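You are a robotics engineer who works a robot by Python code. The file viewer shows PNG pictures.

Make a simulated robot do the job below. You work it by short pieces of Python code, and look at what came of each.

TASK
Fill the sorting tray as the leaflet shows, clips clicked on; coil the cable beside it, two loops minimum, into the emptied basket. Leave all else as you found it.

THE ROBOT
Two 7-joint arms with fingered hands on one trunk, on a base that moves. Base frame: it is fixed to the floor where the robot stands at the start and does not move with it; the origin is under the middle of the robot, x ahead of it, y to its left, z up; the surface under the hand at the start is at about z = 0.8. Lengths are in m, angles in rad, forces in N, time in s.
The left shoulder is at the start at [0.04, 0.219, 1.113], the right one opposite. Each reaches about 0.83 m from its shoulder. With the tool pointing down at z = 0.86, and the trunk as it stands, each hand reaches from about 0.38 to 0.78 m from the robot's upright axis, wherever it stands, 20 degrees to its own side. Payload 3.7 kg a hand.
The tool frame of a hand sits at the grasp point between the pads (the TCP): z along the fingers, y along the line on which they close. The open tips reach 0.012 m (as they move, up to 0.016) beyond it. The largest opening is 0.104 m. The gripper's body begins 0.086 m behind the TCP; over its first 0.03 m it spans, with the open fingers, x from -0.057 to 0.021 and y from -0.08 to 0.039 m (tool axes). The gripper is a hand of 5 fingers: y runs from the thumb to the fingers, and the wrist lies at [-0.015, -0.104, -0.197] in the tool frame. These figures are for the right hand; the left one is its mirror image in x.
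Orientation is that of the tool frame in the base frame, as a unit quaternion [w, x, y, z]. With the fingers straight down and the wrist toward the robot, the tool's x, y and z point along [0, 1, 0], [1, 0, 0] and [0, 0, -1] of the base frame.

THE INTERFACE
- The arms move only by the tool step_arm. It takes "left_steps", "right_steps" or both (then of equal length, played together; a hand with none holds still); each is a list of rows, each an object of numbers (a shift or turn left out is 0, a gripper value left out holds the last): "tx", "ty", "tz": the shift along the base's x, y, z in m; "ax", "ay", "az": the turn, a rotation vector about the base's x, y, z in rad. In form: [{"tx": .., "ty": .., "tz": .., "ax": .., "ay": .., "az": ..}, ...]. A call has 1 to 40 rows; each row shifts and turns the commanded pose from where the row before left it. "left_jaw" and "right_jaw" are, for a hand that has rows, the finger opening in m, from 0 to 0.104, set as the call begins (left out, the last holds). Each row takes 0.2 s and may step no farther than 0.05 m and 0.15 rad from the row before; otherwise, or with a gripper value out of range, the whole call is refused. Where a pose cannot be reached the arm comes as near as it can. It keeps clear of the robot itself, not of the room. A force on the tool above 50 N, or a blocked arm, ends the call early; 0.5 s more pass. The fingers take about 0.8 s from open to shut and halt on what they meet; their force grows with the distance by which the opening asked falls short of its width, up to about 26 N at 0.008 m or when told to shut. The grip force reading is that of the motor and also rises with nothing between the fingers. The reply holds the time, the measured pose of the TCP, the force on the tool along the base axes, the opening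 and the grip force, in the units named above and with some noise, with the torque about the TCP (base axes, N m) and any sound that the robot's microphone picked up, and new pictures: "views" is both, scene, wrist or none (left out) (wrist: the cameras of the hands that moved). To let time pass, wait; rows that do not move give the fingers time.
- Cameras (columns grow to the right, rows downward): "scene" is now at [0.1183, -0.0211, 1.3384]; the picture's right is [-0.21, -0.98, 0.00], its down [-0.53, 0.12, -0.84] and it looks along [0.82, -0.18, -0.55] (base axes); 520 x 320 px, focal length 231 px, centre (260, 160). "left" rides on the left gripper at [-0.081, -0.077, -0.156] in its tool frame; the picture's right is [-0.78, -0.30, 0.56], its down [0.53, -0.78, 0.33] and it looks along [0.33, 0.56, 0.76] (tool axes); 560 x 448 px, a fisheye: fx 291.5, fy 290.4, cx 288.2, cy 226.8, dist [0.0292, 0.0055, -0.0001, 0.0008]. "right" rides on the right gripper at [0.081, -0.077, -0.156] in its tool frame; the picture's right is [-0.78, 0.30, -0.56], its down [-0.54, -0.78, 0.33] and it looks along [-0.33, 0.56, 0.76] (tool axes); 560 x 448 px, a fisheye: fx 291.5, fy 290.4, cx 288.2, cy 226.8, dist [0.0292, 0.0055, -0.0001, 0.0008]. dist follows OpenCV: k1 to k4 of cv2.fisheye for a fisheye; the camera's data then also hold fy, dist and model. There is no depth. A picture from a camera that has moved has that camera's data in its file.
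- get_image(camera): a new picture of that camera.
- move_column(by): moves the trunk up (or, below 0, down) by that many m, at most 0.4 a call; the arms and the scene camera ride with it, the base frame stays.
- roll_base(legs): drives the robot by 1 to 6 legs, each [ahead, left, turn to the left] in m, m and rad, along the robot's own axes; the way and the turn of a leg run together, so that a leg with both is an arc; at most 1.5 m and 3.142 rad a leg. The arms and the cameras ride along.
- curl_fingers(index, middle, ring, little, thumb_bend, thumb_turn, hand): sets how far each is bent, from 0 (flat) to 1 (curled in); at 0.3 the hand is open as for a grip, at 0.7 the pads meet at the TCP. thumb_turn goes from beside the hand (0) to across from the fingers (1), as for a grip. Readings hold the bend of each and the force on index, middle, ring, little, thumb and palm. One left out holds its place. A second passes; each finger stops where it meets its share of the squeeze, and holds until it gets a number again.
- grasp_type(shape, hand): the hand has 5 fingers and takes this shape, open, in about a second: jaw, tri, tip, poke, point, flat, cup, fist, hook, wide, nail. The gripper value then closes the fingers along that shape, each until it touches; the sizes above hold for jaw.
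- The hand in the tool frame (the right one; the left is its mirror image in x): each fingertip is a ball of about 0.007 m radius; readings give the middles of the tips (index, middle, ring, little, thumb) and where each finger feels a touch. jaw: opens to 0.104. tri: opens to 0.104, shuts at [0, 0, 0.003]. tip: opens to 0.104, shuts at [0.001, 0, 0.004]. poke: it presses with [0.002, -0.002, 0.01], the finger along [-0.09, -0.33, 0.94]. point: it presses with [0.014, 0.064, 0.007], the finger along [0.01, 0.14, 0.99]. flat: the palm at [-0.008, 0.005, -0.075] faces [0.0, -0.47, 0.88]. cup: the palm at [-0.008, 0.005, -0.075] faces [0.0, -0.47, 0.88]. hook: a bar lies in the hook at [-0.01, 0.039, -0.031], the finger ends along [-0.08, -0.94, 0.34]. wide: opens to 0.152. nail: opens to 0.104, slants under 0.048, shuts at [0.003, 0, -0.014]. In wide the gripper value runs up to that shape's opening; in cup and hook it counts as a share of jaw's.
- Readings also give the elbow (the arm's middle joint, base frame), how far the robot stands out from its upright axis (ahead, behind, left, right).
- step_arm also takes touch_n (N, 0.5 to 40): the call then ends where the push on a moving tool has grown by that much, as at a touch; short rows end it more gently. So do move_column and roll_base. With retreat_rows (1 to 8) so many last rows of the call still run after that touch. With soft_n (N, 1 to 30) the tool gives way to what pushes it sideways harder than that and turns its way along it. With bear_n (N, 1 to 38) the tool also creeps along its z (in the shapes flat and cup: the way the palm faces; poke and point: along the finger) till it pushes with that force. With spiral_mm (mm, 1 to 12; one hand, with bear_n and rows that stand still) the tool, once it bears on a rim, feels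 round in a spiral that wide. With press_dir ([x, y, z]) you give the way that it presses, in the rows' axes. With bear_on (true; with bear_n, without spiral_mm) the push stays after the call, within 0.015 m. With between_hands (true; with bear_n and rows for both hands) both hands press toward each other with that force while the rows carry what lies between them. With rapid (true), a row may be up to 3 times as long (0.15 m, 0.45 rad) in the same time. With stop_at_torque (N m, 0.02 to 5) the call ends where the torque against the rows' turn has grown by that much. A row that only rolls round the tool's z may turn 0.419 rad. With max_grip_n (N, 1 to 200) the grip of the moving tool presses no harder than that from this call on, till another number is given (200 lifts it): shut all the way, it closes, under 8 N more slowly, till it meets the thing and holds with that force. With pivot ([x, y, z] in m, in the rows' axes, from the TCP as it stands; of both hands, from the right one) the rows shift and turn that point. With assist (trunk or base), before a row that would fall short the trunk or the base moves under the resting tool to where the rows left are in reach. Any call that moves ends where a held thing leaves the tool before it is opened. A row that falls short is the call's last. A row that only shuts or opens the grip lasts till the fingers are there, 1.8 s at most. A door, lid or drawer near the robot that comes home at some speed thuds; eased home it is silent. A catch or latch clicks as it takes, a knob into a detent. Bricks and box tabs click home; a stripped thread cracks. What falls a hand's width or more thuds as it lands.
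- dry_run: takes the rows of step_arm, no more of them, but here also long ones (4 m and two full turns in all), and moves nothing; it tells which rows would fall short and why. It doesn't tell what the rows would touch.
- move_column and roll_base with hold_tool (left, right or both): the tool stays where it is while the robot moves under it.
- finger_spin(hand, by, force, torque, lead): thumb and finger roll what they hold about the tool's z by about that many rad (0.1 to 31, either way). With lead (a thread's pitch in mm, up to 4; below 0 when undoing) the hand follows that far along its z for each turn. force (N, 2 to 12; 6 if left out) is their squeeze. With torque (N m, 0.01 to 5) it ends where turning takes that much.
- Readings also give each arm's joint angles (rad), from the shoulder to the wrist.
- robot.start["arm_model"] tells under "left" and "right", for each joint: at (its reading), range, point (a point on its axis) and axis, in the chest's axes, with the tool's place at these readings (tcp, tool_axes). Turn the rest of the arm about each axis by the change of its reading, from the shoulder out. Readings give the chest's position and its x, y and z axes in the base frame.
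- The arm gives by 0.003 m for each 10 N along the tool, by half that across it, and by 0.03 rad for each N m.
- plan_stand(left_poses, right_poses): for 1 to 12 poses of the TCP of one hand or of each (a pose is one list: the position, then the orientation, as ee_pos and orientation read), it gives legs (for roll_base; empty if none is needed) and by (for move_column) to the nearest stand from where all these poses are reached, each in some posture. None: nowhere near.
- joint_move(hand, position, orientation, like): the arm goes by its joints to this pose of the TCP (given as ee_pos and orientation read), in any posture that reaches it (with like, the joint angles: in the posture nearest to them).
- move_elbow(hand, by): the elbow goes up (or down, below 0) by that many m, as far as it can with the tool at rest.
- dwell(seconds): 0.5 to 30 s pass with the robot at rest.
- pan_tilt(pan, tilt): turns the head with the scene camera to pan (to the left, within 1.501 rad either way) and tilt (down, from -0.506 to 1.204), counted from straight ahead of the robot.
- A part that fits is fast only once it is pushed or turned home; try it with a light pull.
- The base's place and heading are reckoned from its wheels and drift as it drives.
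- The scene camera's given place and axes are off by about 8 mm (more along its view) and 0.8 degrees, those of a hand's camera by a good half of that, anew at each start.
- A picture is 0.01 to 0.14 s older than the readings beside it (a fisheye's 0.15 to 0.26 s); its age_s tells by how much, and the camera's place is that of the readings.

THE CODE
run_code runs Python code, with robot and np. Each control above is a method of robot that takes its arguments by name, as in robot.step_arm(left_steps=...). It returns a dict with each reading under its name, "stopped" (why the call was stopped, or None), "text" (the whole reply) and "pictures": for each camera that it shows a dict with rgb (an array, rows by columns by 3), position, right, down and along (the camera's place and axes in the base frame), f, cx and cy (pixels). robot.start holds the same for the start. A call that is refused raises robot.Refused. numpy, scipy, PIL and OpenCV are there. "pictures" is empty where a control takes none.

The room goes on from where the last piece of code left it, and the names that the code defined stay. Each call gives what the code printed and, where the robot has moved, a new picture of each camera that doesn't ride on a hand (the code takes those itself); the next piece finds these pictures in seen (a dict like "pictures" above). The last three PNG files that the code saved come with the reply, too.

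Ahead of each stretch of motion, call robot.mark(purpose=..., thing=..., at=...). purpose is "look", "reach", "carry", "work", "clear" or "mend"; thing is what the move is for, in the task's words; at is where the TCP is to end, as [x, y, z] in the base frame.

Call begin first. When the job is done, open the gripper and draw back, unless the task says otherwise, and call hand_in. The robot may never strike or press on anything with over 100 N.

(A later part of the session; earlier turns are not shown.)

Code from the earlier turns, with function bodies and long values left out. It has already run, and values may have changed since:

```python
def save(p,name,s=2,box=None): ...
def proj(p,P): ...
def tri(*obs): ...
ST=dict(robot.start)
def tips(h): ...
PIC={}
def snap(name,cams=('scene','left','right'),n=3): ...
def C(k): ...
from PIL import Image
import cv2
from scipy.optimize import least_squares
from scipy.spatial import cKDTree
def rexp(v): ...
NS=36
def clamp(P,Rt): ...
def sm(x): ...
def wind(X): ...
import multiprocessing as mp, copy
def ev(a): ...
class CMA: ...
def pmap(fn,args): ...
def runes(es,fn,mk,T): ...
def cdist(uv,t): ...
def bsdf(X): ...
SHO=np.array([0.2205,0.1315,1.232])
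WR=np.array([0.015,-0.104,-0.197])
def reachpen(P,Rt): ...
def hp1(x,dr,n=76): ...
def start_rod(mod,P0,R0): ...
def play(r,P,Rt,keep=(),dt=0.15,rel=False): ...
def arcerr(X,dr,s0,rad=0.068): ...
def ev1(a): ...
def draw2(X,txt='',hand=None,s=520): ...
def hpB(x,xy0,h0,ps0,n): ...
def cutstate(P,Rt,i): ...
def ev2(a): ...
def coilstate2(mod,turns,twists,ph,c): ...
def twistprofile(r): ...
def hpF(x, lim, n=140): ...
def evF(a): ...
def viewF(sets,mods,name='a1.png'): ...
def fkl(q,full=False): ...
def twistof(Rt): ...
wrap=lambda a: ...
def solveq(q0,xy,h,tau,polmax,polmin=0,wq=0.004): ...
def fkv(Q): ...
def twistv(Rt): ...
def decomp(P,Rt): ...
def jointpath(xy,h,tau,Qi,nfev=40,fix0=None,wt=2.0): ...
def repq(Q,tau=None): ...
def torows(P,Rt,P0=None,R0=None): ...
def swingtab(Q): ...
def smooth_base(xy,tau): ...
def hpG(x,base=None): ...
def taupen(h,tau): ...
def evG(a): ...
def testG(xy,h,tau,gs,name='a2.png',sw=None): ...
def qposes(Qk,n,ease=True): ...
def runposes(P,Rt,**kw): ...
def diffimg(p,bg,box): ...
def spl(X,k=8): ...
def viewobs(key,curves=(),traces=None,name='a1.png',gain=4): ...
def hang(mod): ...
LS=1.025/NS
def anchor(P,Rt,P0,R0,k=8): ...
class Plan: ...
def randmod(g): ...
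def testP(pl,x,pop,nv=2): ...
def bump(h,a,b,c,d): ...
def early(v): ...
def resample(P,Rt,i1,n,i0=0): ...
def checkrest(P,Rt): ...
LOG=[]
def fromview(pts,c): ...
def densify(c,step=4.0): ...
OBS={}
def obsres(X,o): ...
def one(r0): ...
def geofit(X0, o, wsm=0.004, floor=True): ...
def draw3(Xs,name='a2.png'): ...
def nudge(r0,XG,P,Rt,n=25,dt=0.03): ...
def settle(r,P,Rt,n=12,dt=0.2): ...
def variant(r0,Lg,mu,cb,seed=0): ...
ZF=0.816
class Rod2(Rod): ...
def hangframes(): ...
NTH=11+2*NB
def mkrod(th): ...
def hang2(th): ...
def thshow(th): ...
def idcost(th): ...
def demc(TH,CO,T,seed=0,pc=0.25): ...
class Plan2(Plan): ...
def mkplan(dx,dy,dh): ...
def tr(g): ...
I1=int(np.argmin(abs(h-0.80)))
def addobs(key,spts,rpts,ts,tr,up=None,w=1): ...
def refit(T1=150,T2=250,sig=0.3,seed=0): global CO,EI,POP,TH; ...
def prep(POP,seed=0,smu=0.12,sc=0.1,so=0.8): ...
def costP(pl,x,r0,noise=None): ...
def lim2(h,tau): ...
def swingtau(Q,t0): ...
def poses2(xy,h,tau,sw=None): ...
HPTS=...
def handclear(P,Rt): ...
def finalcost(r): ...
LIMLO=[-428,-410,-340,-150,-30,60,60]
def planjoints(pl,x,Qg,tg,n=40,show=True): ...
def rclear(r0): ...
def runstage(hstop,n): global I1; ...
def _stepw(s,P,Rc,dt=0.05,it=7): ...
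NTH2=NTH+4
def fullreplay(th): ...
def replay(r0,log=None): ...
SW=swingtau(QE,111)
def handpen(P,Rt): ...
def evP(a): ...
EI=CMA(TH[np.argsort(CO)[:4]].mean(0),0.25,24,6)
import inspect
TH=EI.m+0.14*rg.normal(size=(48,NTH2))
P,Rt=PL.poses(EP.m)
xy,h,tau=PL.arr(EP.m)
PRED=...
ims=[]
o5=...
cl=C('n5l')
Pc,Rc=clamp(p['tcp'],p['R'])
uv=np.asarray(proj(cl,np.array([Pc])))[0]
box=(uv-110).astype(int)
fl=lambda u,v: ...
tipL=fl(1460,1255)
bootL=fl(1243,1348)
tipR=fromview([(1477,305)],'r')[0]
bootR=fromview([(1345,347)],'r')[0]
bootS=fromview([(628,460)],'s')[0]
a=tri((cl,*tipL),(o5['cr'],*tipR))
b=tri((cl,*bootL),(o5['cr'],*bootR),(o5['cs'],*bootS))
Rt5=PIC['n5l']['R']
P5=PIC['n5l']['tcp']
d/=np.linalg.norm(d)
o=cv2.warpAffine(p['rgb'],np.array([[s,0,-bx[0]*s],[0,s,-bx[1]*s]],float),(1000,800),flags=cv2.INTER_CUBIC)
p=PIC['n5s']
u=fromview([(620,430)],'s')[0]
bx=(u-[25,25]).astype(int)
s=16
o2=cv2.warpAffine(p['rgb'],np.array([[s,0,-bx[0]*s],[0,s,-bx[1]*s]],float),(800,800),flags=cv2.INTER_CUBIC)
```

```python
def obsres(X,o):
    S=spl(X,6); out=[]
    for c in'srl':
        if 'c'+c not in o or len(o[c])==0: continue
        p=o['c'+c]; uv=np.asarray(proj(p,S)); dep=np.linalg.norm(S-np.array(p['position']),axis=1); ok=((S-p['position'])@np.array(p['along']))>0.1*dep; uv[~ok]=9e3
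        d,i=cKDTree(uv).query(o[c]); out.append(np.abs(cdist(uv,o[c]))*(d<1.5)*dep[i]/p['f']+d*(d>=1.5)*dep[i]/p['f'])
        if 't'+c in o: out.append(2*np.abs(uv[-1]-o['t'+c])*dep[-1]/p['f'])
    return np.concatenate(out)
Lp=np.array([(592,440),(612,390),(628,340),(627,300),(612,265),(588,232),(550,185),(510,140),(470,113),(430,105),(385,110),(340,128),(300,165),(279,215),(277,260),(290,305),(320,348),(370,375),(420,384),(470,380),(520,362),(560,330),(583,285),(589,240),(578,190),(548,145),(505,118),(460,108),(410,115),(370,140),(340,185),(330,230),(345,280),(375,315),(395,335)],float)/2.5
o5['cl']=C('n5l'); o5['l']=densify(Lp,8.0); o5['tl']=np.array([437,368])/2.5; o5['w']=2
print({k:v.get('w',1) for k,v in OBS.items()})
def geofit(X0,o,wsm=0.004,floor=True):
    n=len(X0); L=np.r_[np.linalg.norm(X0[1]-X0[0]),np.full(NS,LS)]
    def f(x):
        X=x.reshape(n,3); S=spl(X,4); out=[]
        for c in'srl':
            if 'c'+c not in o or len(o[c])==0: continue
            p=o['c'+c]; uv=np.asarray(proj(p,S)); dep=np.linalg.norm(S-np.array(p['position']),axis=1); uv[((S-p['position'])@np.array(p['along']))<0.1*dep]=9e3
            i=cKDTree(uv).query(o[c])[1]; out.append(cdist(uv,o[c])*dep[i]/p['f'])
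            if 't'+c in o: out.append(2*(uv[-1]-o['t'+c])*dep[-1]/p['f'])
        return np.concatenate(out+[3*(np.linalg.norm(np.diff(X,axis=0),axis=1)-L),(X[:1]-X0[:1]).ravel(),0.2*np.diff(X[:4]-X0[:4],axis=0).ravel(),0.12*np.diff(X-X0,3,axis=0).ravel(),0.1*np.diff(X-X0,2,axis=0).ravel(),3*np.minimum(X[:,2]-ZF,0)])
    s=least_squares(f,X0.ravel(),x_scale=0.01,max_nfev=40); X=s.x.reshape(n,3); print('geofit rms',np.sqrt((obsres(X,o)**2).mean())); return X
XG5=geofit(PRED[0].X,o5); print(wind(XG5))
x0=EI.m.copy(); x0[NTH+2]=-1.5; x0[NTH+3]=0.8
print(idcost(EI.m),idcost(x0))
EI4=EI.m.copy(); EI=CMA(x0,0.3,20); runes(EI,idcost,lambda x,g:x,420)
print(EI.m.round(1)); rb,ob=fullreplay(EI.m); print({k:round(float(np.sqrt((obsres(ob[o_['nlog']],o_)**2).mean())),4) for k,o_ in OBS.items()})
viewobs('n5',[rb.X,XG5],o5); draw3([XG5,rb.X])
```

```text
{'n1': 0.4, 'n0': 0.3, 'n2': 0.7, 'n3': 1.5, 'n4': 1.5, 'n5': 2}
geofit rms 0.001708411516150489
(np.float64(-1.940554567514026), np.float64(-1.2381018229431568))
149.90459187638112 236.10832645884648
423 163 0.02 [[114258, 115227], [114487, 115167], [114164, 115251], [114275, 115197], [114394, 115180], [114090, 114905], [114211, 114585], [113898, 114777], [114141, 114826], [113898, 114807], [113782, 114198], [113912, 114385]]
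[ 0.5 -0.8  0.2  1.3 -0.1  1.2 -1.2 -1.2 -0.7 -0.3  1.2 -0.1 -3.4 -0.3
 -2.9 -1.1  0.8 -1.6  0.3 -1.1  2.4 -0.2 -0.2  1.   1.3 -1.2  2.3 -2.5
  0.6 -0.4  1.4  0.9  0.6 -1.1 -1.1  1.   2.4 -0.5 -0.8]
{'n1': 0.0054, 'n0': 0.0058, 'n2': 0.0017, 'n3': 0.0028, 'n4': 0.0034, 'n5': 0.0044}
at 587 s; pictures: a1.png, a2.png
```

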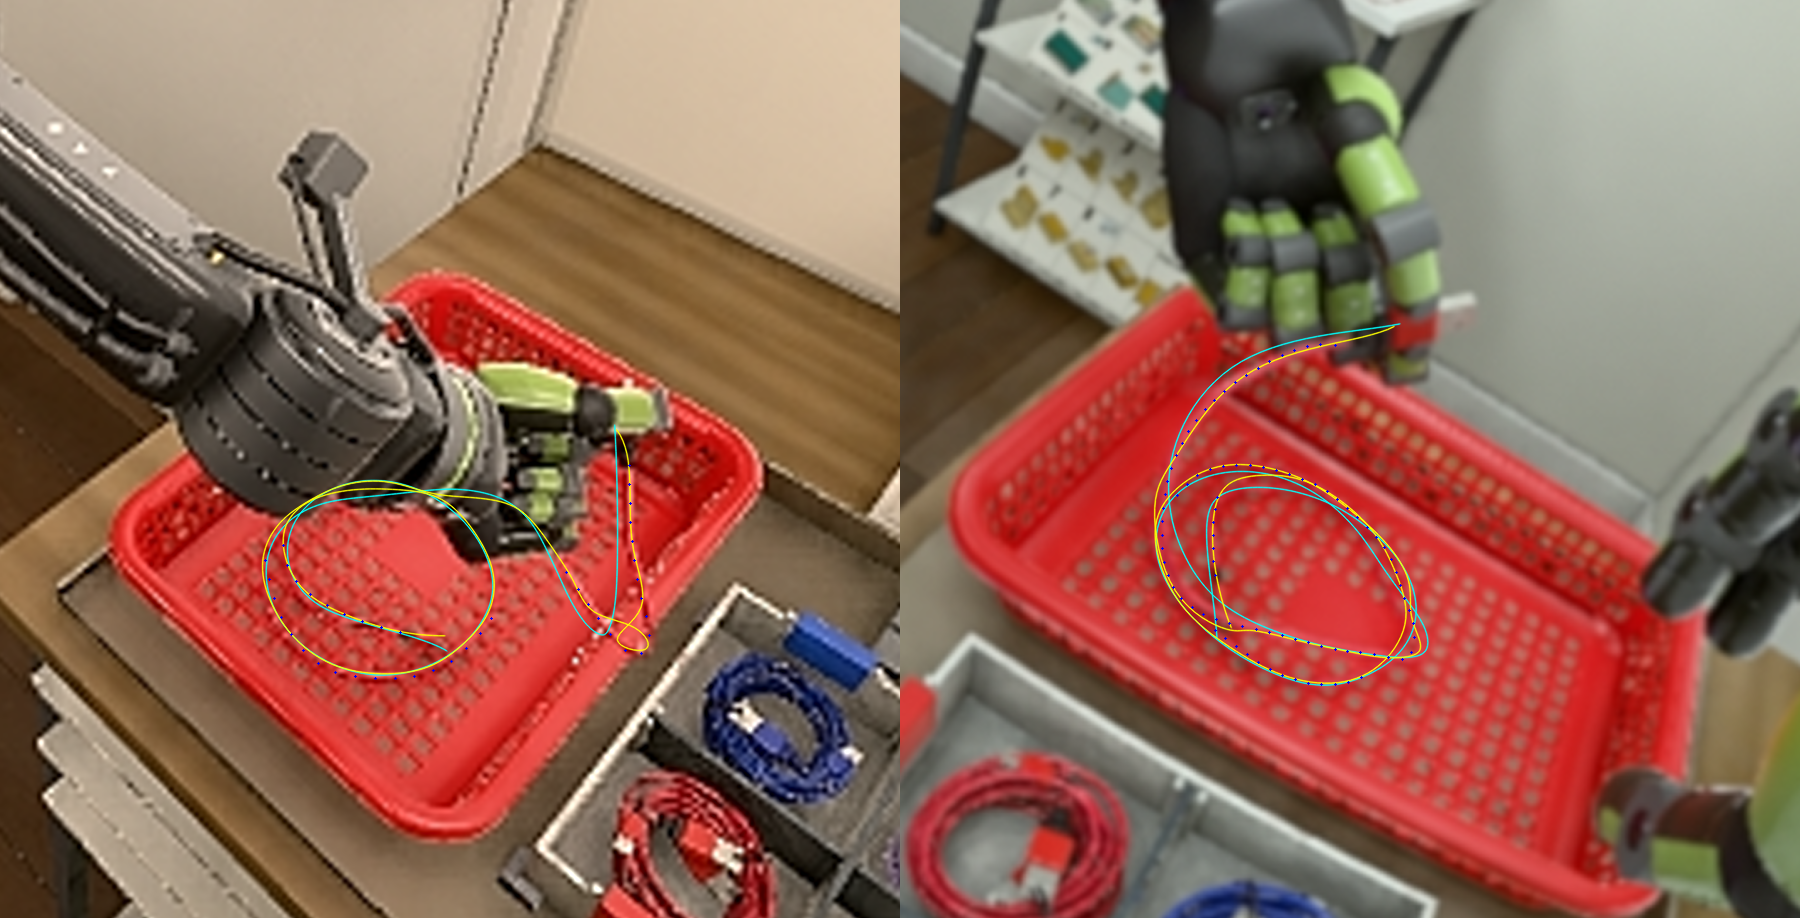

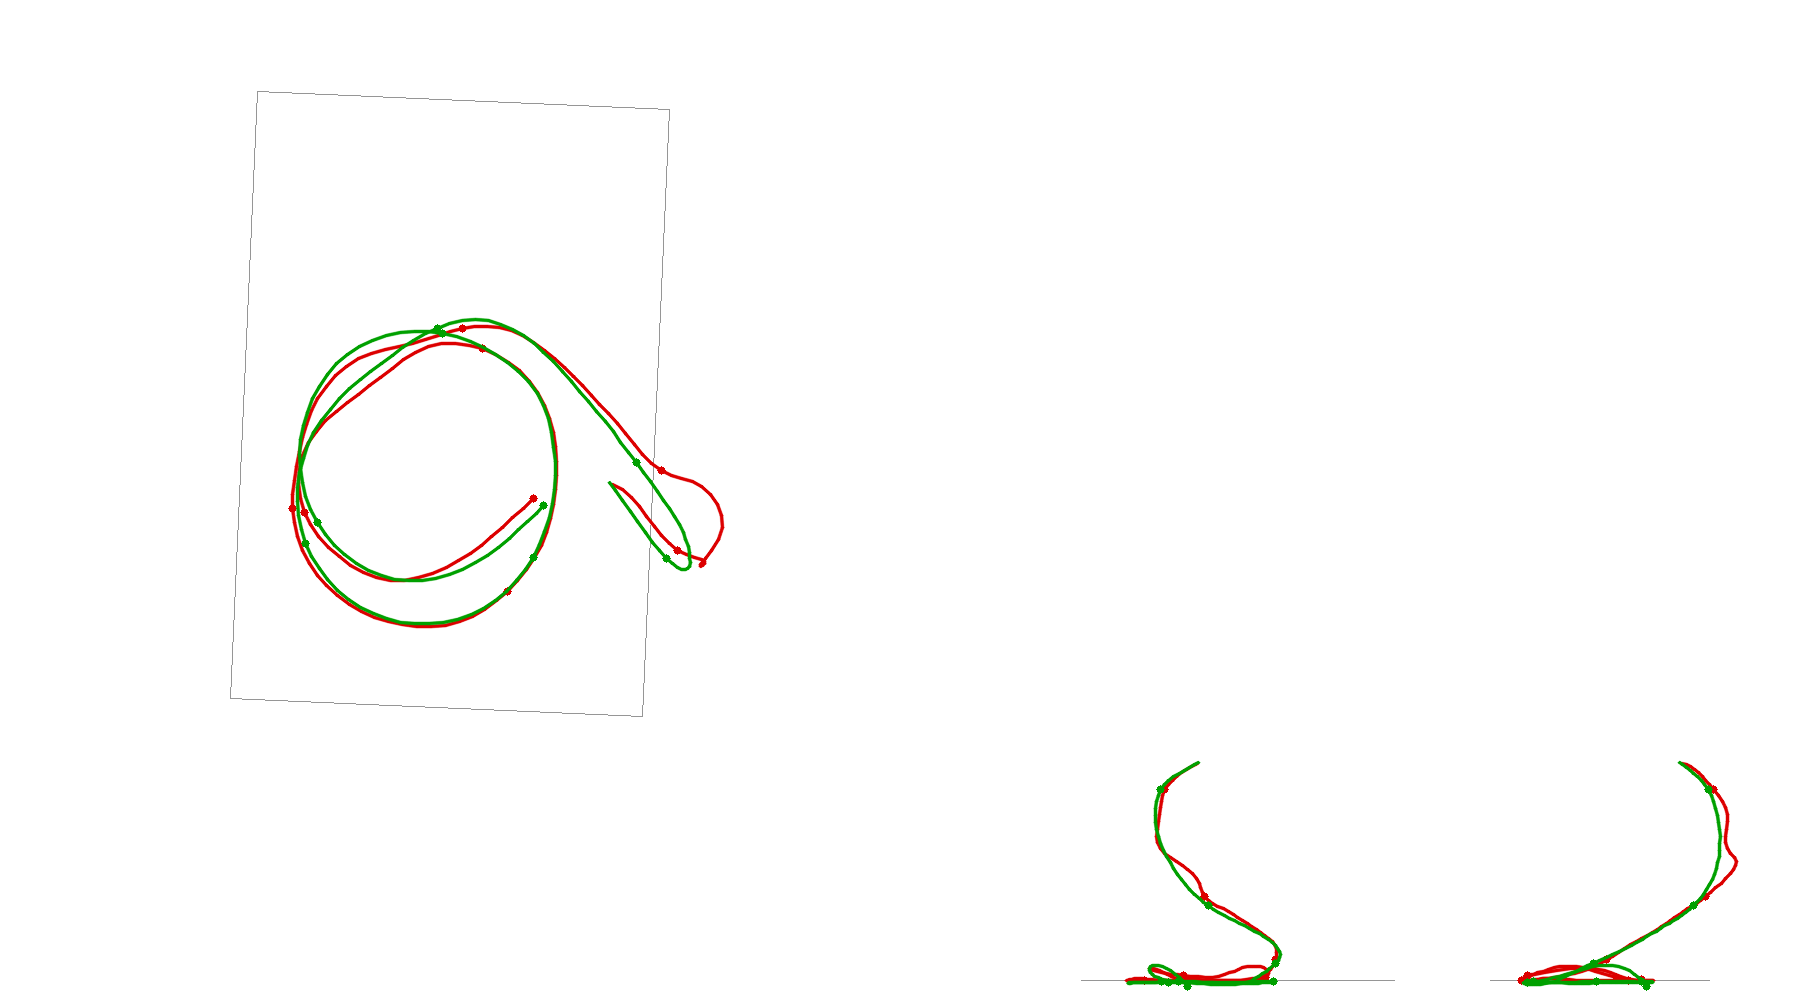

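```python
for k,w in dict(n0=0.15,n1=0.2,n2=0.4,n3=0.8,n4=1.0,n5=4).items(): OBS[k]['w']=w
rg=np.random.default_rng(7)
TH=EI.m+0.1*rg.normal(size=(48,NTH2)); TH[:,NTH+2:NTH+4]+=0.4*rg.normal(size=(48,2)); CO=np.array(pmap(idcost,list(TH))); print(idcost(EI.m),np.percentile(CO,[5,50,95]))
demc(TH,CO,480,seed=12)
print(TH[:,NTH:].mean(0),TH[:,NTH:].std(0))
print(HPTS); print(SW); print(LIMLO)
for i in [I1,30,36,42,48,54,60]:
    print(i,round(h[i],3),int(tau[i]),P[i].round(3),'x',Rt[i][:,0].round(2),'y',Rt[i][:,1].round(2),'z',Rt[i][:,2].round(2))
```

```text
122.70975001367057 [132.10400234 147.97419701 197.7851623 ]
acc 0.36 gens 74 cost [122.2 127.7 136.6]
mean [ 0.5 -0.9  0.2  1.3 -0.1  1.1 -1.2 -1.2 -0.7 -0.3  1.2] sd [0.1 0.1 0.1 0.1 0.3 0.2 0.2 0.2 0.2 0.1 0.2] 0.19
[ 1.07576613  2.45210971 -0.7232312  -0.79494435] [0.16704062 0.13933014 0.33759261 0.35925801]
[[-0.006  0.03  -0.018]
 [-0.006  0.058 -0.035]
 [ 0.     0.066 -0.06 ]
 [ 0.    -0.03  -0.018]
 [ 0.    -0.058 -0.03 ]
 [ 0.    -0.066 -0.055]
 [ 0.055  0.035 -0.04 ]
 [ 0.06   0.    -0.045]
 [ 0.06   0.045 -0.07 ]
 [-0.025  0.    -0.015]
 [ 0.057  0.04  -0.1  ]
 [-0.02   0.045 -0.09 ]
 [-0.02  -0.08  -0.1  ]
 [ 0.057 -0.05  -0.11 ]
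 [ 0.02   0.    -0.16 ]
 [-0.1   -0.085 -0.155]]
(array([-480., -475., -470., -465., -460., -455., -450., -445., -440.,
       -435., -430., -425., -420., -415., -410., -405., -400., -395.,
       -390., -385., -380., -375., -370., -365., -360., -355., -350.,
       -345., -340., -335., -330., -325., -320., -315., -310., -305.,
       -300., -295., -290., -285., -280., -275., -270., -265., -260.,
       -255., -250., -245., -240., -235., -230., -225., -220., -215.,
       -210., -205., -200., -195., -190., -185., -180., -175., -170.,
       -165., -160., -155., -150., -145., -140., -135., -130., -125.,
       -120., -115., -110., -105., -100.,  -95.,  -90.,  -85.,  -80.,
        -75.,  -70.,  -65.,  -60.,  -55.,  -50.,  -45.,  -40.,  -35.,
        -30.,  -25.,  -20.,  -15.,  -10.,   -5.,    0.,    5.,   10.,
         15.,   20.,   25.,   30.,   35.,   40.,   45.,   50.,   55.,
         60.,   65.,   70.,   75.,   80.,   85.,   90.,   95.,  100.,
        105.,  110.,  115.,  120.,  125.,  130.]), array([ 97.61211444,  97.44630612,  97.25980715,  97.05005626,
        96.81402115,  96.54797956,  96.24717136,  95.90525493,
        95.51346802,  95.05934835,  94.52482658,  93.88354368,
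        93.0976403 ,  92.11572365,  90.87737713,  89.33463997,
        87.49635771,  85.4666386 ,  83.41471443,  81.4837784 ,
        79.7431898 ,  78.20968831,  76.86211196,  75.61986119,
        74.33934565,  72.90531424,  71.36344988,  69.885929  ,
        68.60038468,  67.52413864,  66.61552774,  65.83496654,
        65.18851396,  64.77094947,  64.79899678,  65.55454745,
        67.12971388,  69.14491851,  71.02479164,  72.64664381,
        74.44155589,  76.90023364,  79.76884009,  82.09516996,
        83.51795125,  84.49208276,  85.73614807,  87.86641542,
        90.569618  ,  92.62479436,  93.6663218 ,  94.1671199 ,
        94.6256841 ,  95.47012458,  96.87256822,  98.2592905 ,
        99.05392399,  99.38475534,  99.53530099,  99.68496617,
        99.94521397, 100.29776284, 100.57357174, 100.70397959,
       100.73879536, 100.71128257, 100.61246152, 100.4383999 ,
       100.25419245, 100.11688672,  99.98488073,  99.75078642,
        99.27185241,  98.49671636,  97.66374787,  97.03600675,
        96.53724849,  95.89327913,  94.86056434,  93.4888535 ,
        92.16158779,  91.06712672,  89.97977671,  88.60237461,
        86.91286436,  85.18761314,  83.61125017,  82.0803958 ,
        80.44447521,  78.70884827,  76.95582582,  75.19553027,
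        73.38698446,  71.52159663,  69.61748496,  67.69495337,
        65.80990409,  64.0631292 ,  62.53556925,  61.24172834,
        60.153394  ,  59.25021231,  58.56551323,  58.22647369,
        58.4667668 ,  59.53885652,  61.5079555 ,  64.15167857,
        67.14569806,  70.24384106,  73.22574205,  75.86360874,
        78.04515892,  79.78962019,  81.09320136,  81.90732443,
        82.27784157,  82.35363892,  82.2837211 ,  82.16525948,
        82.04770334,  81.95046557,  81.87730069]), array([117.98752646, 118.10505771, 118.24050341, 118.39702641,
       118.57864845, 118.79065015, 119.0402003 , 119.33735179,
       119.696631  , 120.13959387, 120.69893199, 121.42490319,
       122.39459713, 123.72241757, 125.56308706, 128.08479494,
       131.38708135, 135.39696371, 139.87459222, 144.57057485,
       149.34101452, 154.1016952 , 158.73003795, 162.9952474 ,
       166.52008969, 168.8839169 , 169.9492308 , 170.02927673,
       169.60447094, 169.0139921 , 168.41384524, 167.85991402,
       167.38344656, 167.03575004, 166.89818164, 167.04053711,
       167.43833775, 167.9309778 , 168.32164364, 168.5093928 ,
       168.46872766, 168.19956619, 167.79397024, 167.42466654,
       167.13608036, 166.77896383, 166.05104335, 164.63398485,
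       162.78773412, 161.36543907, 160.60616895, 160.12477208,
       159.4088075 , 157.83197899, 155.1339898 , 152.44588287,
       150.87676098, 150.13513424, 149.54028886, 148.42275982,
       146.11692735, 142.9002891 , 140.33469679, 138.99595493,
       138.25179422, 137.34739332, 135.56561158, 132.66196286,
       129.72728383, 127.87370243, 126.85834943, 125.94053869,
       124.45858535, 122.17334326, 119.77840083, 118.09748058,
       117.0359759 , 116.03335053, 114.63695935, 112.86780523,
       111.24307234, 110.06935918, 109.15140284, 108.1890314 ,
       107.10103793, 106.03911596, 105.11781745, 104.26937973,
       103.37593949, 102.3884413 , 101.29316031, 100.03390516,
        98.50694968,  96.57553758,  94.05481723,  90.78147877,
        86.83260284,  82.6295427 ,  78.677091  ,  75.23283752,
        72.25328908,  69.51680602,  66.73096942,  63.59820398,
        59.90942887,  55.70102715,  51.32713744,  47.22624675,
        43.58740387,  40.35469406,  37.4786011 ,  35.00832787,
        32.97389224,  31.36626822,  30.25869797,  29.75445637,
        29.79594549,  30.17914479,  30.69786328,  31.2137771 ,
        31.65615662,  32.0020583 ,  32.25606788]))
[-428, -410, -340, -150, -30, 60, 60]
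23 0.218 -316 [0.697 0.044 1.032] x [-0.63 -0.63 -0.46] y [ 0.24  0.4  -0.88] z [ 0.74 -0.66 -0.1 ]
30 0.17 -338 [0.656 0.05  0.983] x [-0.83 -0.38 -0.4 ] y [ 0.32  0.25 -0.91] z [ 0.45 -0.89 -0.08]
36 0.14 -357 [0.645 0.058 0.953] x [-0.94 -0.07 -0.32] y [ 0.31  0.16 -0.94] z [ 0.11 -0.98 -0.13]
42 0.107 -362 [0.645 0.1   0.919] x [-0.95  0.07 -0.31] y [ 0.32  0.17 -0.93] z [-0.01 -0.98 -0.19]
48 0.064 -367 [0.67  0.096 0.875] x [-0.92  0.24 -0.3 ] y [ 0.35  0.19 -0.92] z [-0.16 -0.95 -0.26]
54 0.053 -385 [0.66  0.103 0.86 ] x [-0.63  0.73 -0.27] y [ 0.56  0.18 -0.81] z [-0.54 -0.66 -0.53]
60 0.031 -400 [0.676 0.122 0.836] x [-0.15  0.97 -0.21] y [ 0.76 -0.02 -0.65] z [-0.64 -0.26 -0.73]
at 587 s; pictures: none, as the robot has not moved
```

```python
POP=[fullreplay(th)[0] for th in TH]
PP=prep(POP,4,so=0.6)
rg=np.random.default_rng(2)
for r in PP:
    r.Rp=r.Rp@rexp(np.radians([0,-3+4*rg.normal(),2+3*rg.normal()]))
xyA,hA,tauA=xy[I1:].copy(),h[I1:].copy(),tau[I1:].copy(); print(len(hA))
PL=Plan2(xyA,hA,tauA,7,5,3); PL.Bh=PL.Bx[:,-3:]
def rimclear(X):
    u,hh,e=bsdf(spl(X[:14],3)); e=e.max(1)
    # e=0 is the wall's inner face; the rim's top spans e 0..0.018 at h 0.056
    d=np.hypot(np.maximum(-e,0),np.maximum(hh-0.056,0)); k=hh>0.035
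    return d[k].min() if k.any() else 1
def costP(pl,x,r0,noise=None):
    xy,h,tau=pl.arr(x); P,Rt=pl.poses(x); r=copy.copy(r0); r.rim=0
    e=0.5*handpen(P,Rt)+lim2(h,tau)+0.3*max(np.linalg.norm(P+Rt@WR-SHO,axis=1).max()-0.597,0)+0.01*np.linalg.norm(np.diff(xy,axis=0),axis=1).sum()+0.0002*np.mean(x**2)+0.3*np.abs(np.diff(xy,2,axis=0)).mean()
    if noise is not None:
        w=sm(np.arange(len(P))/10); P=P+np.outer(w,noise[:3])*np.c_[w*0+1,w*0+1,sm(h/0.2)]
    ii=list(range(2,len(P),2)); fr=play(r,P,Rt,keep=ii,rel=True)
    e+=finalcost(r)+0.15*arcerr(fr[-1],-1,0,0.063)+0.15*np.mean([arcerr(X,-1,0.3,0.063) for X in fr[len(fr)//3:-1:3]])
    e+=0.25*max(0.022-min(rimclear(X) for X in fr[:-1]),0)
    return e if np.isfinite(e) else 1
def rimtest(pl,x,pop):
    P,Rt=pl.poses(x); ii=list(range(2,len(P),2))
    def one(r0):
        r=copy.copy(r0); return [rimclear(X) for X in play(r,P,Rt,keep=ii)]
    R_=np.array(pmap(one,list(pop))); print('rim clear mm p10',(np.percentile(R_,10,axis=0)*1000).round().astype(int).tolist())
rimtest(PL,np.zeros(PL.n),PP)
EP=CMA(np.zeros(PL.n),0.5,20); runes(EP,evP,lambda x,g:(x,(3*g,3*g+1,3*g+2)),330)
rimtest(PL,EP.m,PP); testP(PL,EP.m,PP)
```

```text
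38
rim clear mm p10 [14, 9, 7, 9, 15, 23, 18, 12, 9, 6, 8, 11, 20, 24, 34, 44, 67, 1000, 1000]
332 85 0.04 [[24, 24], [21, 22], [24, 24], [24, 25], [23, 24], [22, 22], [23, 23], [24, 25], [21, 21], [23, 24], [22, 23], [24, 25]]
rim clear mm p10 [19, 23, 29, 33, 35, 29, 25, 22, 20, 19, 22, 26, 28, 32, 39, 48, 58, 72, 70]
[(np.float64(0.22), [0.643, 0.03], -316), (np.float64(0.21), [0.639, 0.042], -321), (np.float64(0.2), [0.632, 0.065], -330), (np.float64(0.18), [0.626, 0.081], -339), (np.float64(0.17), [0.62, 0.086], -347), (np.float64(0.16), [0.618, 0.087], -353), (np.float64(0.15), [0.619, 0.087], -359), (np.float64(0.14), [0.622, 0.092], -362), (np.float64(0.13), [0.627, 0.104], -365), (np.float64(0.12), [0.633, 0.116], -367), (np.float64(0.11), [0.642, 0.122], -369), (np.float64(0.09), [0.654, 0.12], -371), (np.float64(0.08), [0.666, 0.115], -373), (np.float64(0.07), [0.674, 0.112], -375), (np.float64(0.07), [0.676, 0.114], -379), (np.float64(0.07), [0.675, 0.117], -383), (np.float64(0.06), [0.673, 0.118], -387), (np.float64(0.06), [0.675, 0.117], -390), (np.float64(0.05), [0.678, 0.119], -395), (np.float64(0.04), [0.681, 0.129], -400)] hand 0.0
ok 1.0 1.0 [2.51731544 2.24418053]
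at 587 s; pictures: a1.png
```

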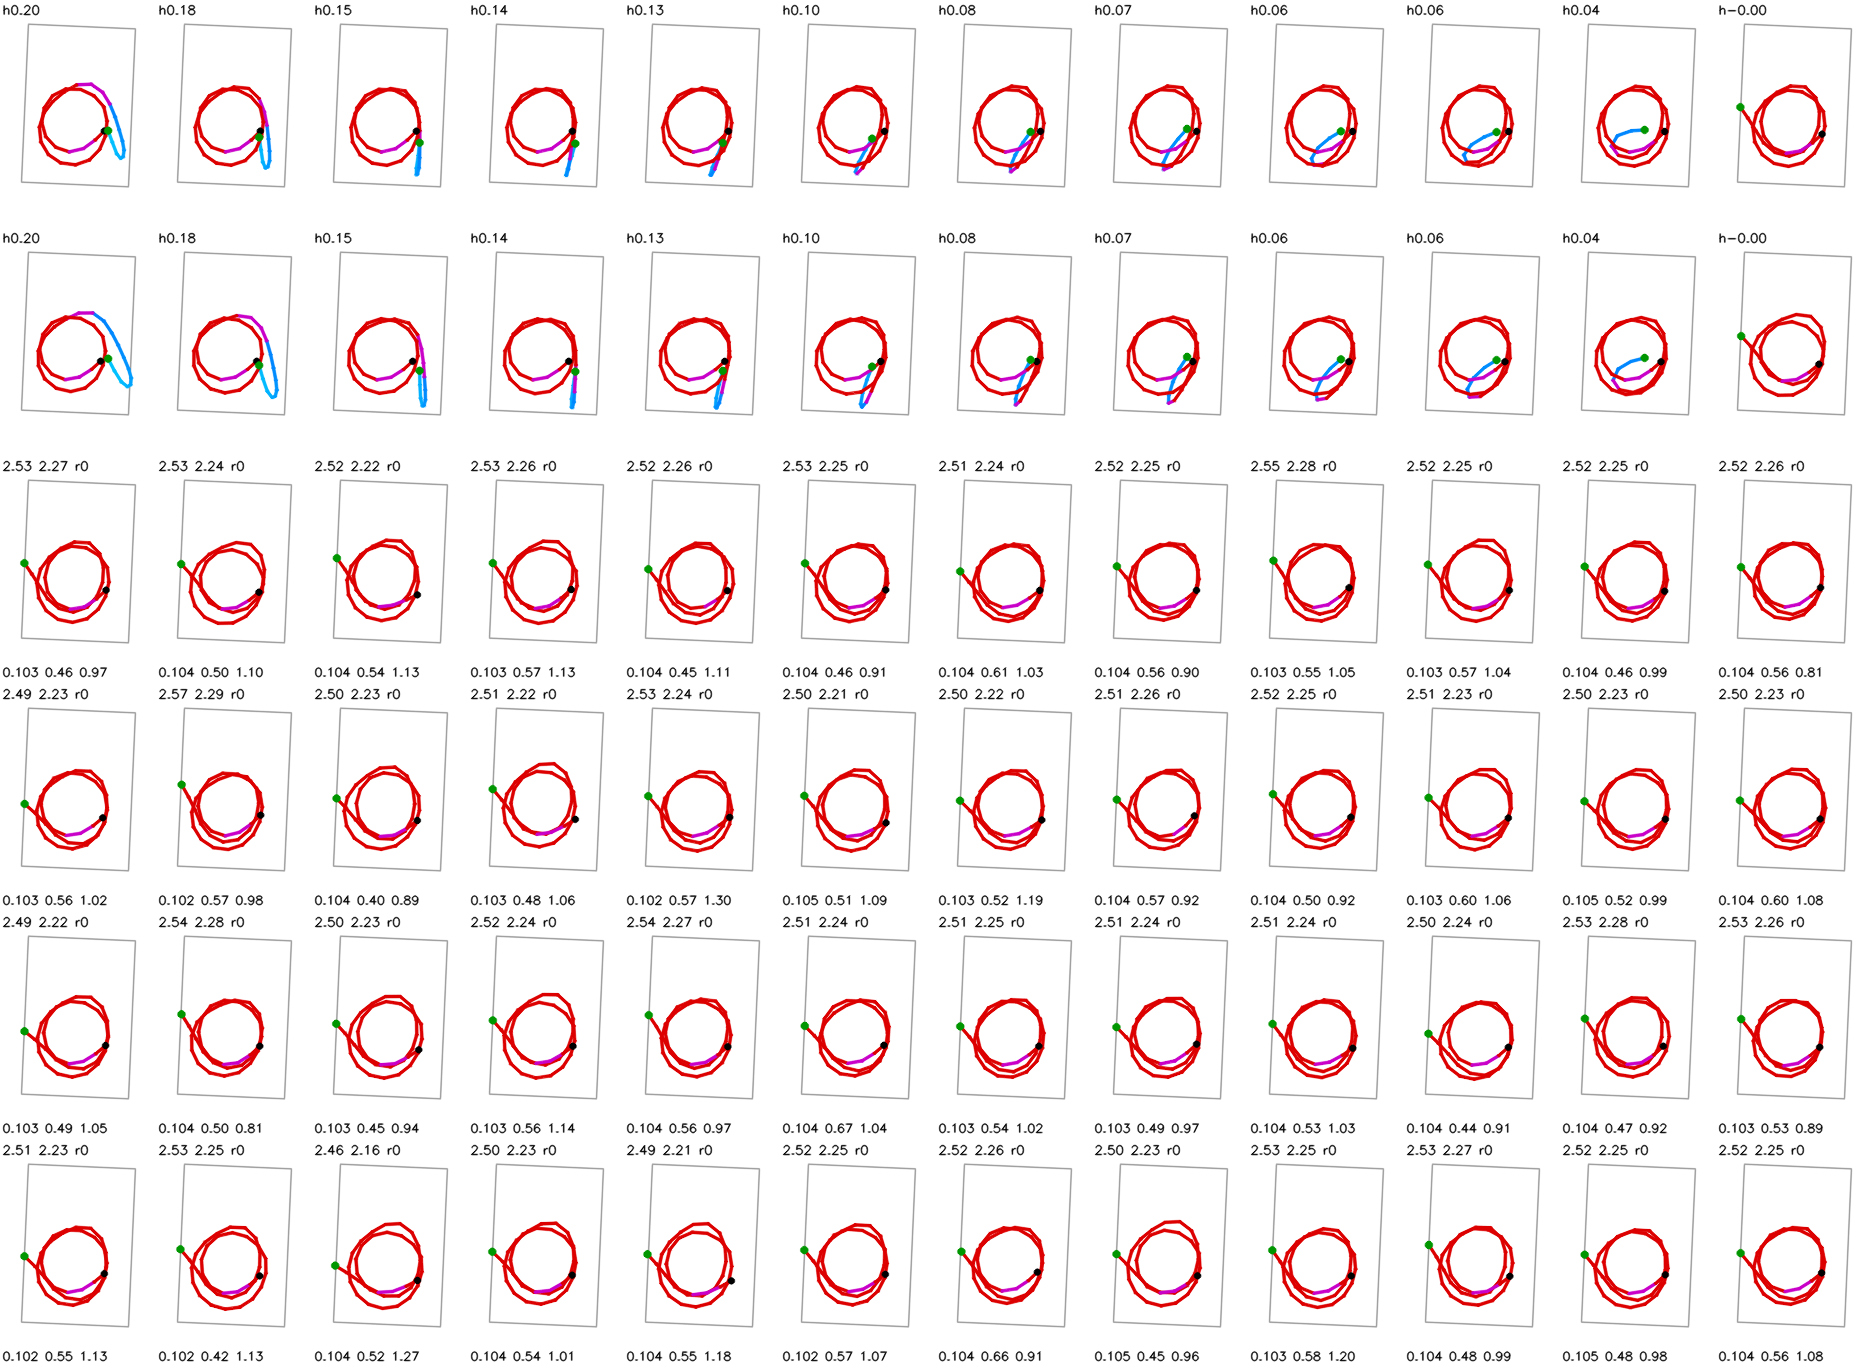

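```python
P,Rt=PL.poses(EP.m); xy,h,tau=PL.arr(EP.m); txt=checkrest(P,Rt); print(txt)
if txt.startswith('every'):
    runstage(0.11,22)
    snap('n6',cams=('scene','right','left'),n=4)
    PRED=[replay(r,LOG[-1:]) for r in PP[:4]]
    viewobs('n6',[r.X for r in PRED[:2]])
    p=PIC['n6l']; s=2.5; o=cv2.resize(p['rgb'],None,fx=s,fy=s,interpolation=cv2.INTER_CUBIC)
    u=(np.asarray(proj(C('n6l'),spl(PRED[0].X)))+0.5)*s; cv2.polylines(o,[(u*16).astype(np.int32)],False,(0,255,255),1,cv2.LINE_AA,4); Image.fromarray(o).save('a3.png')
```

```text
every row is in reach

18 every row is in reach
left fingertips at the last pose, as n 0.009 0.069
stopped None err [-1.   0.8  1.1] [-0.2  0.1  0.3] q [1.7, 0.89, -2.318, 1.576, -0.552, 0.656, -2.042] gap 0.0101 F [-0.1, -0.9, -0.9] chest [0.1927, -0.0855, 1.2326] 591.7
at 592 s; pictures: scene, a1.png, a2.png, a3.png
```

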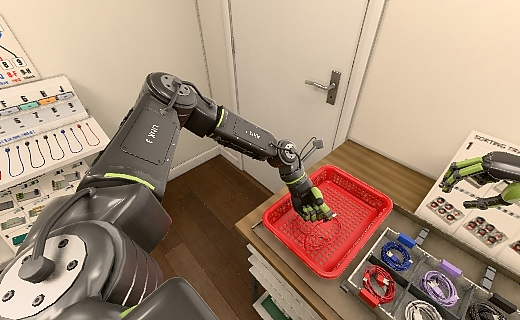

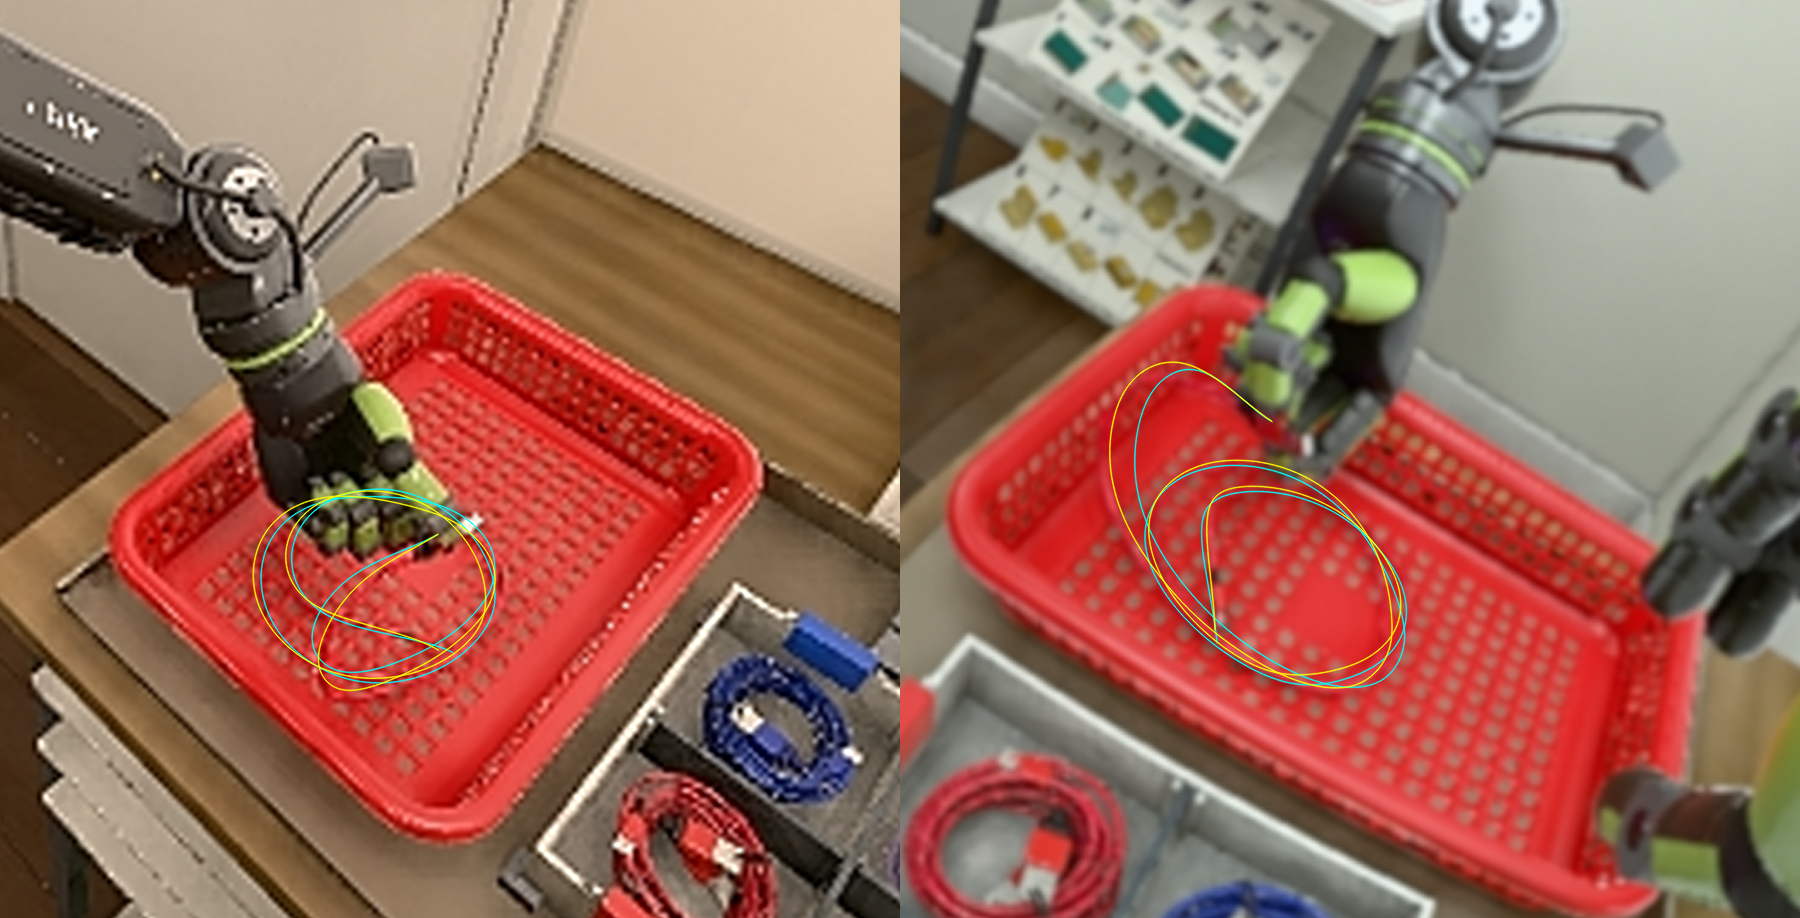

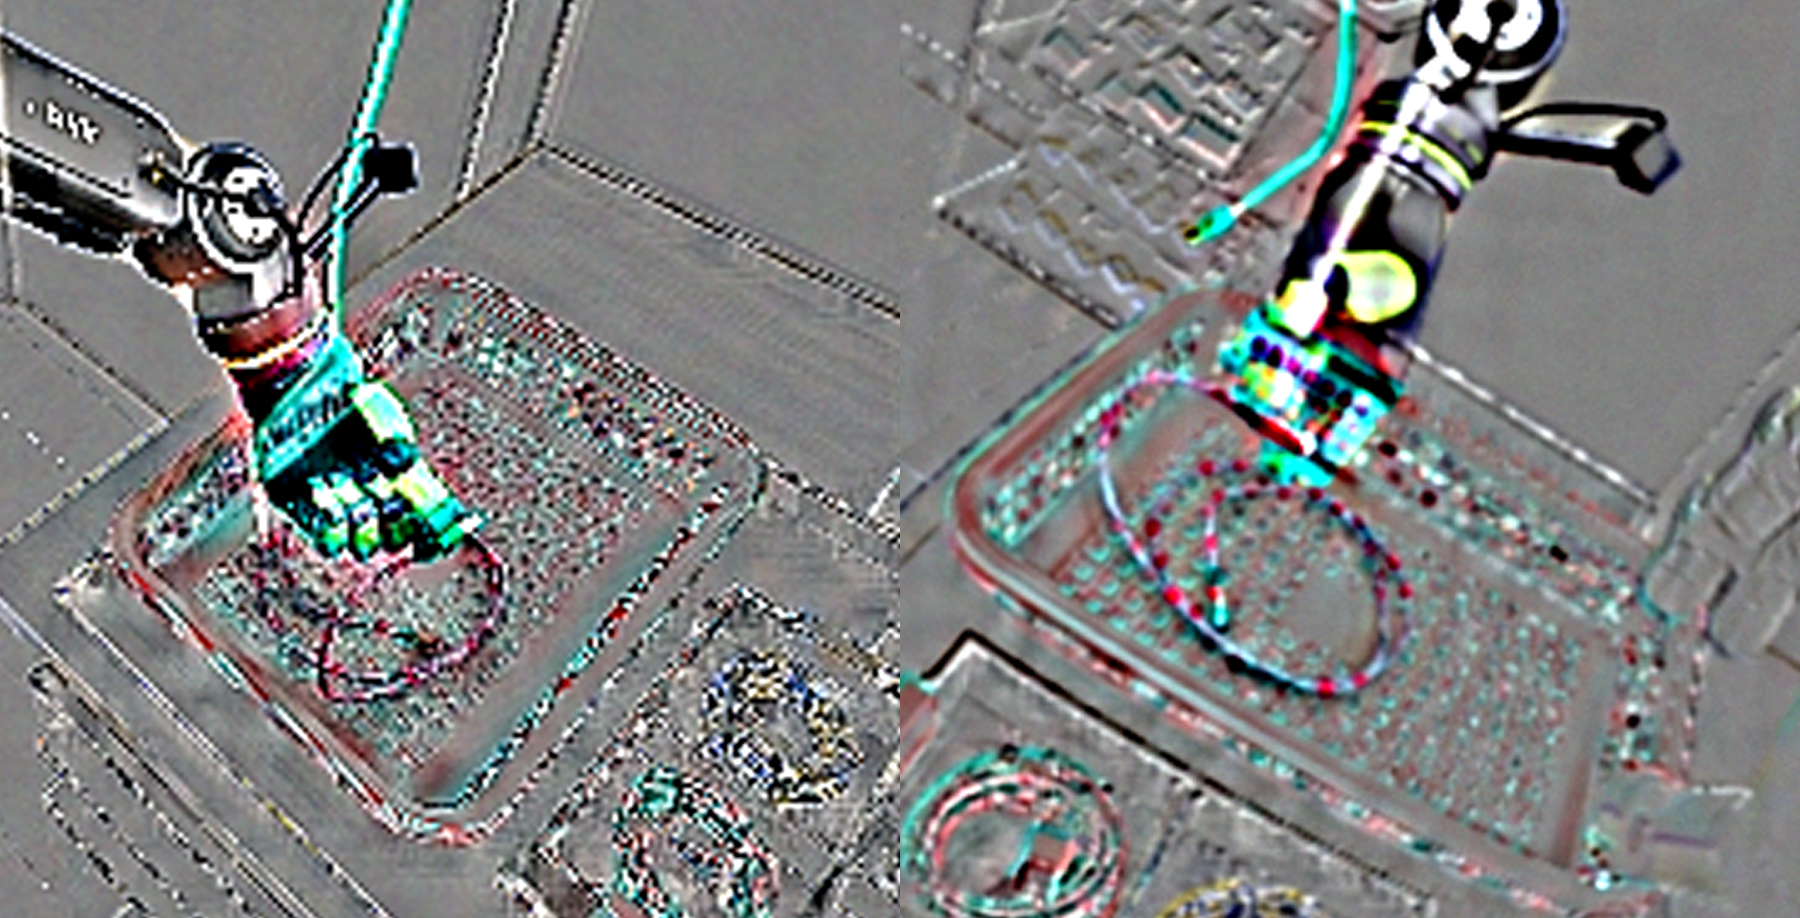

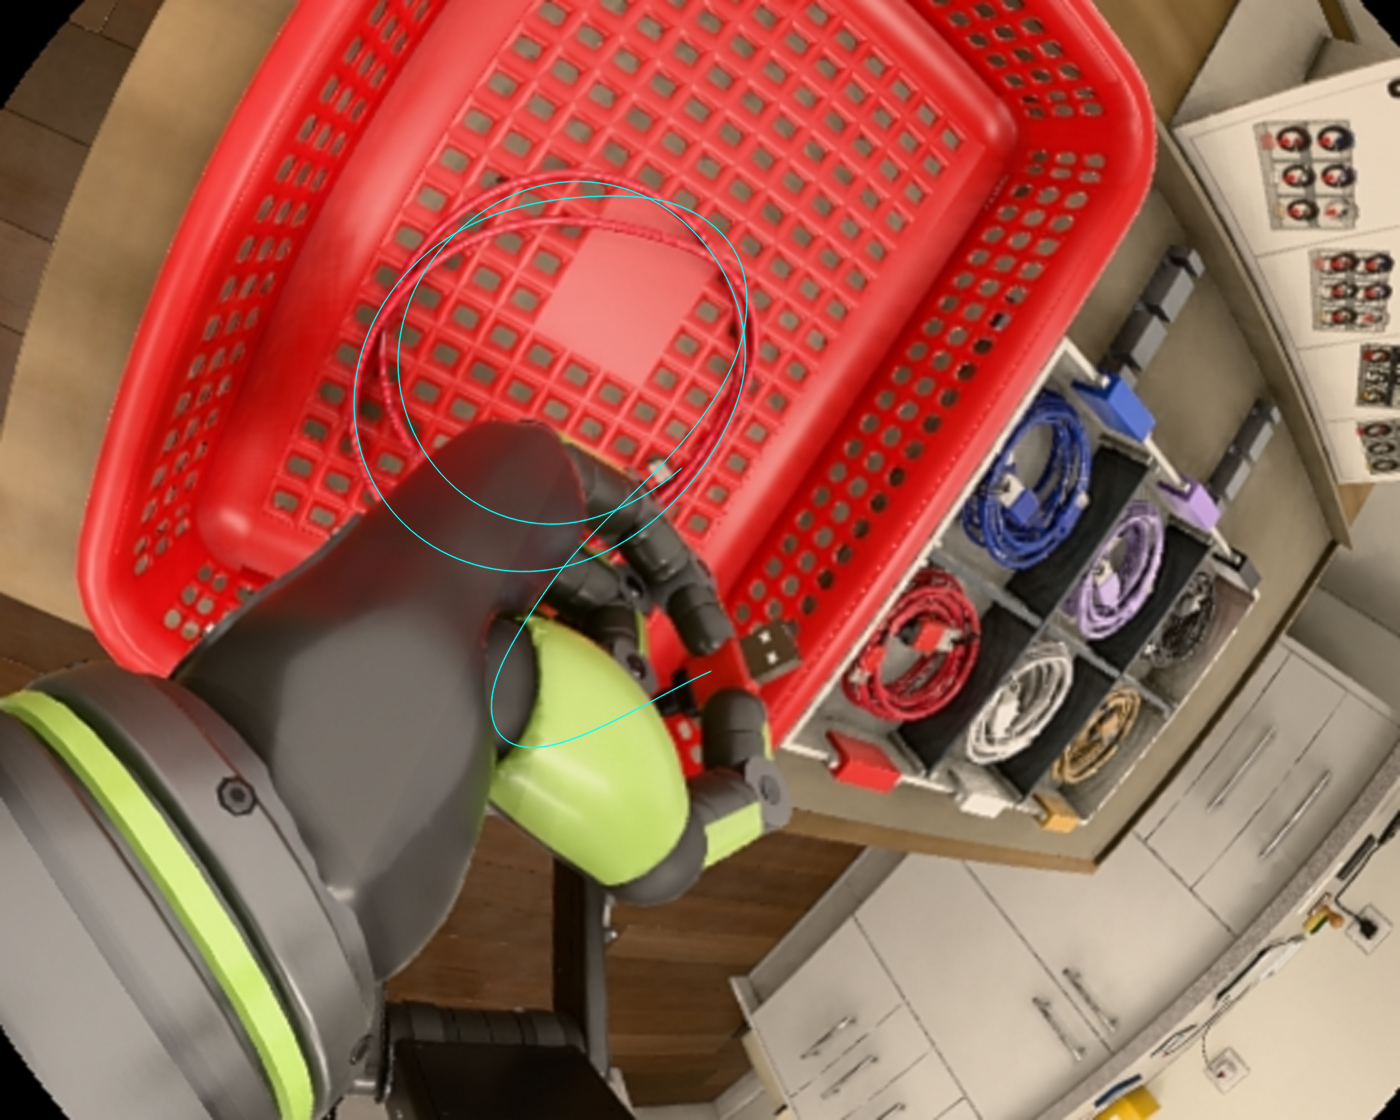

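```python
o6=addobs('n6',[[(400,560),(375,577),(345,605),(326,640),(321,675),(330,696),(360,698),(400,688),(440,664),(475,640),(497,605),(500,570),(480,540)],[(400,632),(365,622),(330,607),(300,585)]],
 [[(1220,393),(1185,380),(1150,380),(1120,405),(1105,440),(1104,480),(1120,525),(1145,562),(1172,595),(1205,635),(1240,665),(1285,683),(1325,688),(1360,681),(1388,650),(1403,615),(1405,590),(1390,560),(1365,525),(1335,497)],[(1243,466),(1207,468),(1175,490),(1154,525)],[(1215,575),(1212,540),(1217,497),(1245,487),(1283,492)]],None,(1221,622),w=4)
L1=np.array([(388,487),(362,445),(357,400),(368,345),(395,290),(430,245),(470,205),(520,181),(570,174),(620,181),(665,205),(705,245),(735,290),(752,340),(748,385),(725,440),(690,490)],float)/2.5
L2=np.array([(415,455),(392,410),(382,360),(390,315),(420,275),(465,243),(520,225),(580,223),(640,232),(690,248)],float)/2.5
o6['cl']=C('n6l'); o6['l']=np.vstack([densify(L1,8.0),densify(L2,8.0)])
for k,w in dict(n0=0.1,n1=0.1,n2=0.3,n3=0.5,n4=0.7,n5=2).items(): OBS[k]['w']=w
CO=np.array(pmap(idcost,list(TH))); print(np.percentile(CO,[5,50,95]))
EI5=EI.m.copy(); EI=CMA(TH[np.argsort(CO)[:5]].mean(0),0.2,20); runes(EI,idcost,lambda x,g:x,400)
print(EI.m.round(1)); rb,ob=fullreplay(EI.m); print({k:round(float(np.sqrt((obsres(ob[o_['nlog']],o_)**2).mean())),4) for k,o_ in OBS.items()})
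XG6=geofit(rb.X,o6); print(wind(XG6))
viewobs('n6',[rb.X,XG6],o6); draw3([XG6,rb.X])
```

```text
[149.29191263 163.70275405 183.06095326]
402 133 0.01 [[111253, 111700], [111268, 111550], [111317, 111503], [111316, 111667], [111267, 111488], [111293, 111532], [111307, 111455], [111207, 111392], [111170, 111319], [111061, 111317], [110965, 111305], [111026, 111367]]
[ 0.7 -0.7  0.   1.5 -0.4  1.  -1.1 -0.7 -1.2 -0.6  1.5 -0.6 -3.4  0.
 -3.1 -1.   0.7 -2.2  0.2 -1.2  2.2  0.4 -0.5  0.9  1.6 -1.3  2.6 -2.7
  0.5 -0.2  1.2  1.2  1.1 -1.4 -0.9  1.4  2.4 -1.3 -1.4]
{'n1': 0.0083, 'n0': 0.0072, 'n2': 0.0028, 'n3': 0.0036, 'n4': 0.0032, 'n5': 0.0031, 'n6': 0.002}
geofit rms 0.0011214202782444942
(np.float64(-2.0955395265950516), np.float64(-2.3940615437478856))
at 592 s; pictures: a1.png, a2.png
```

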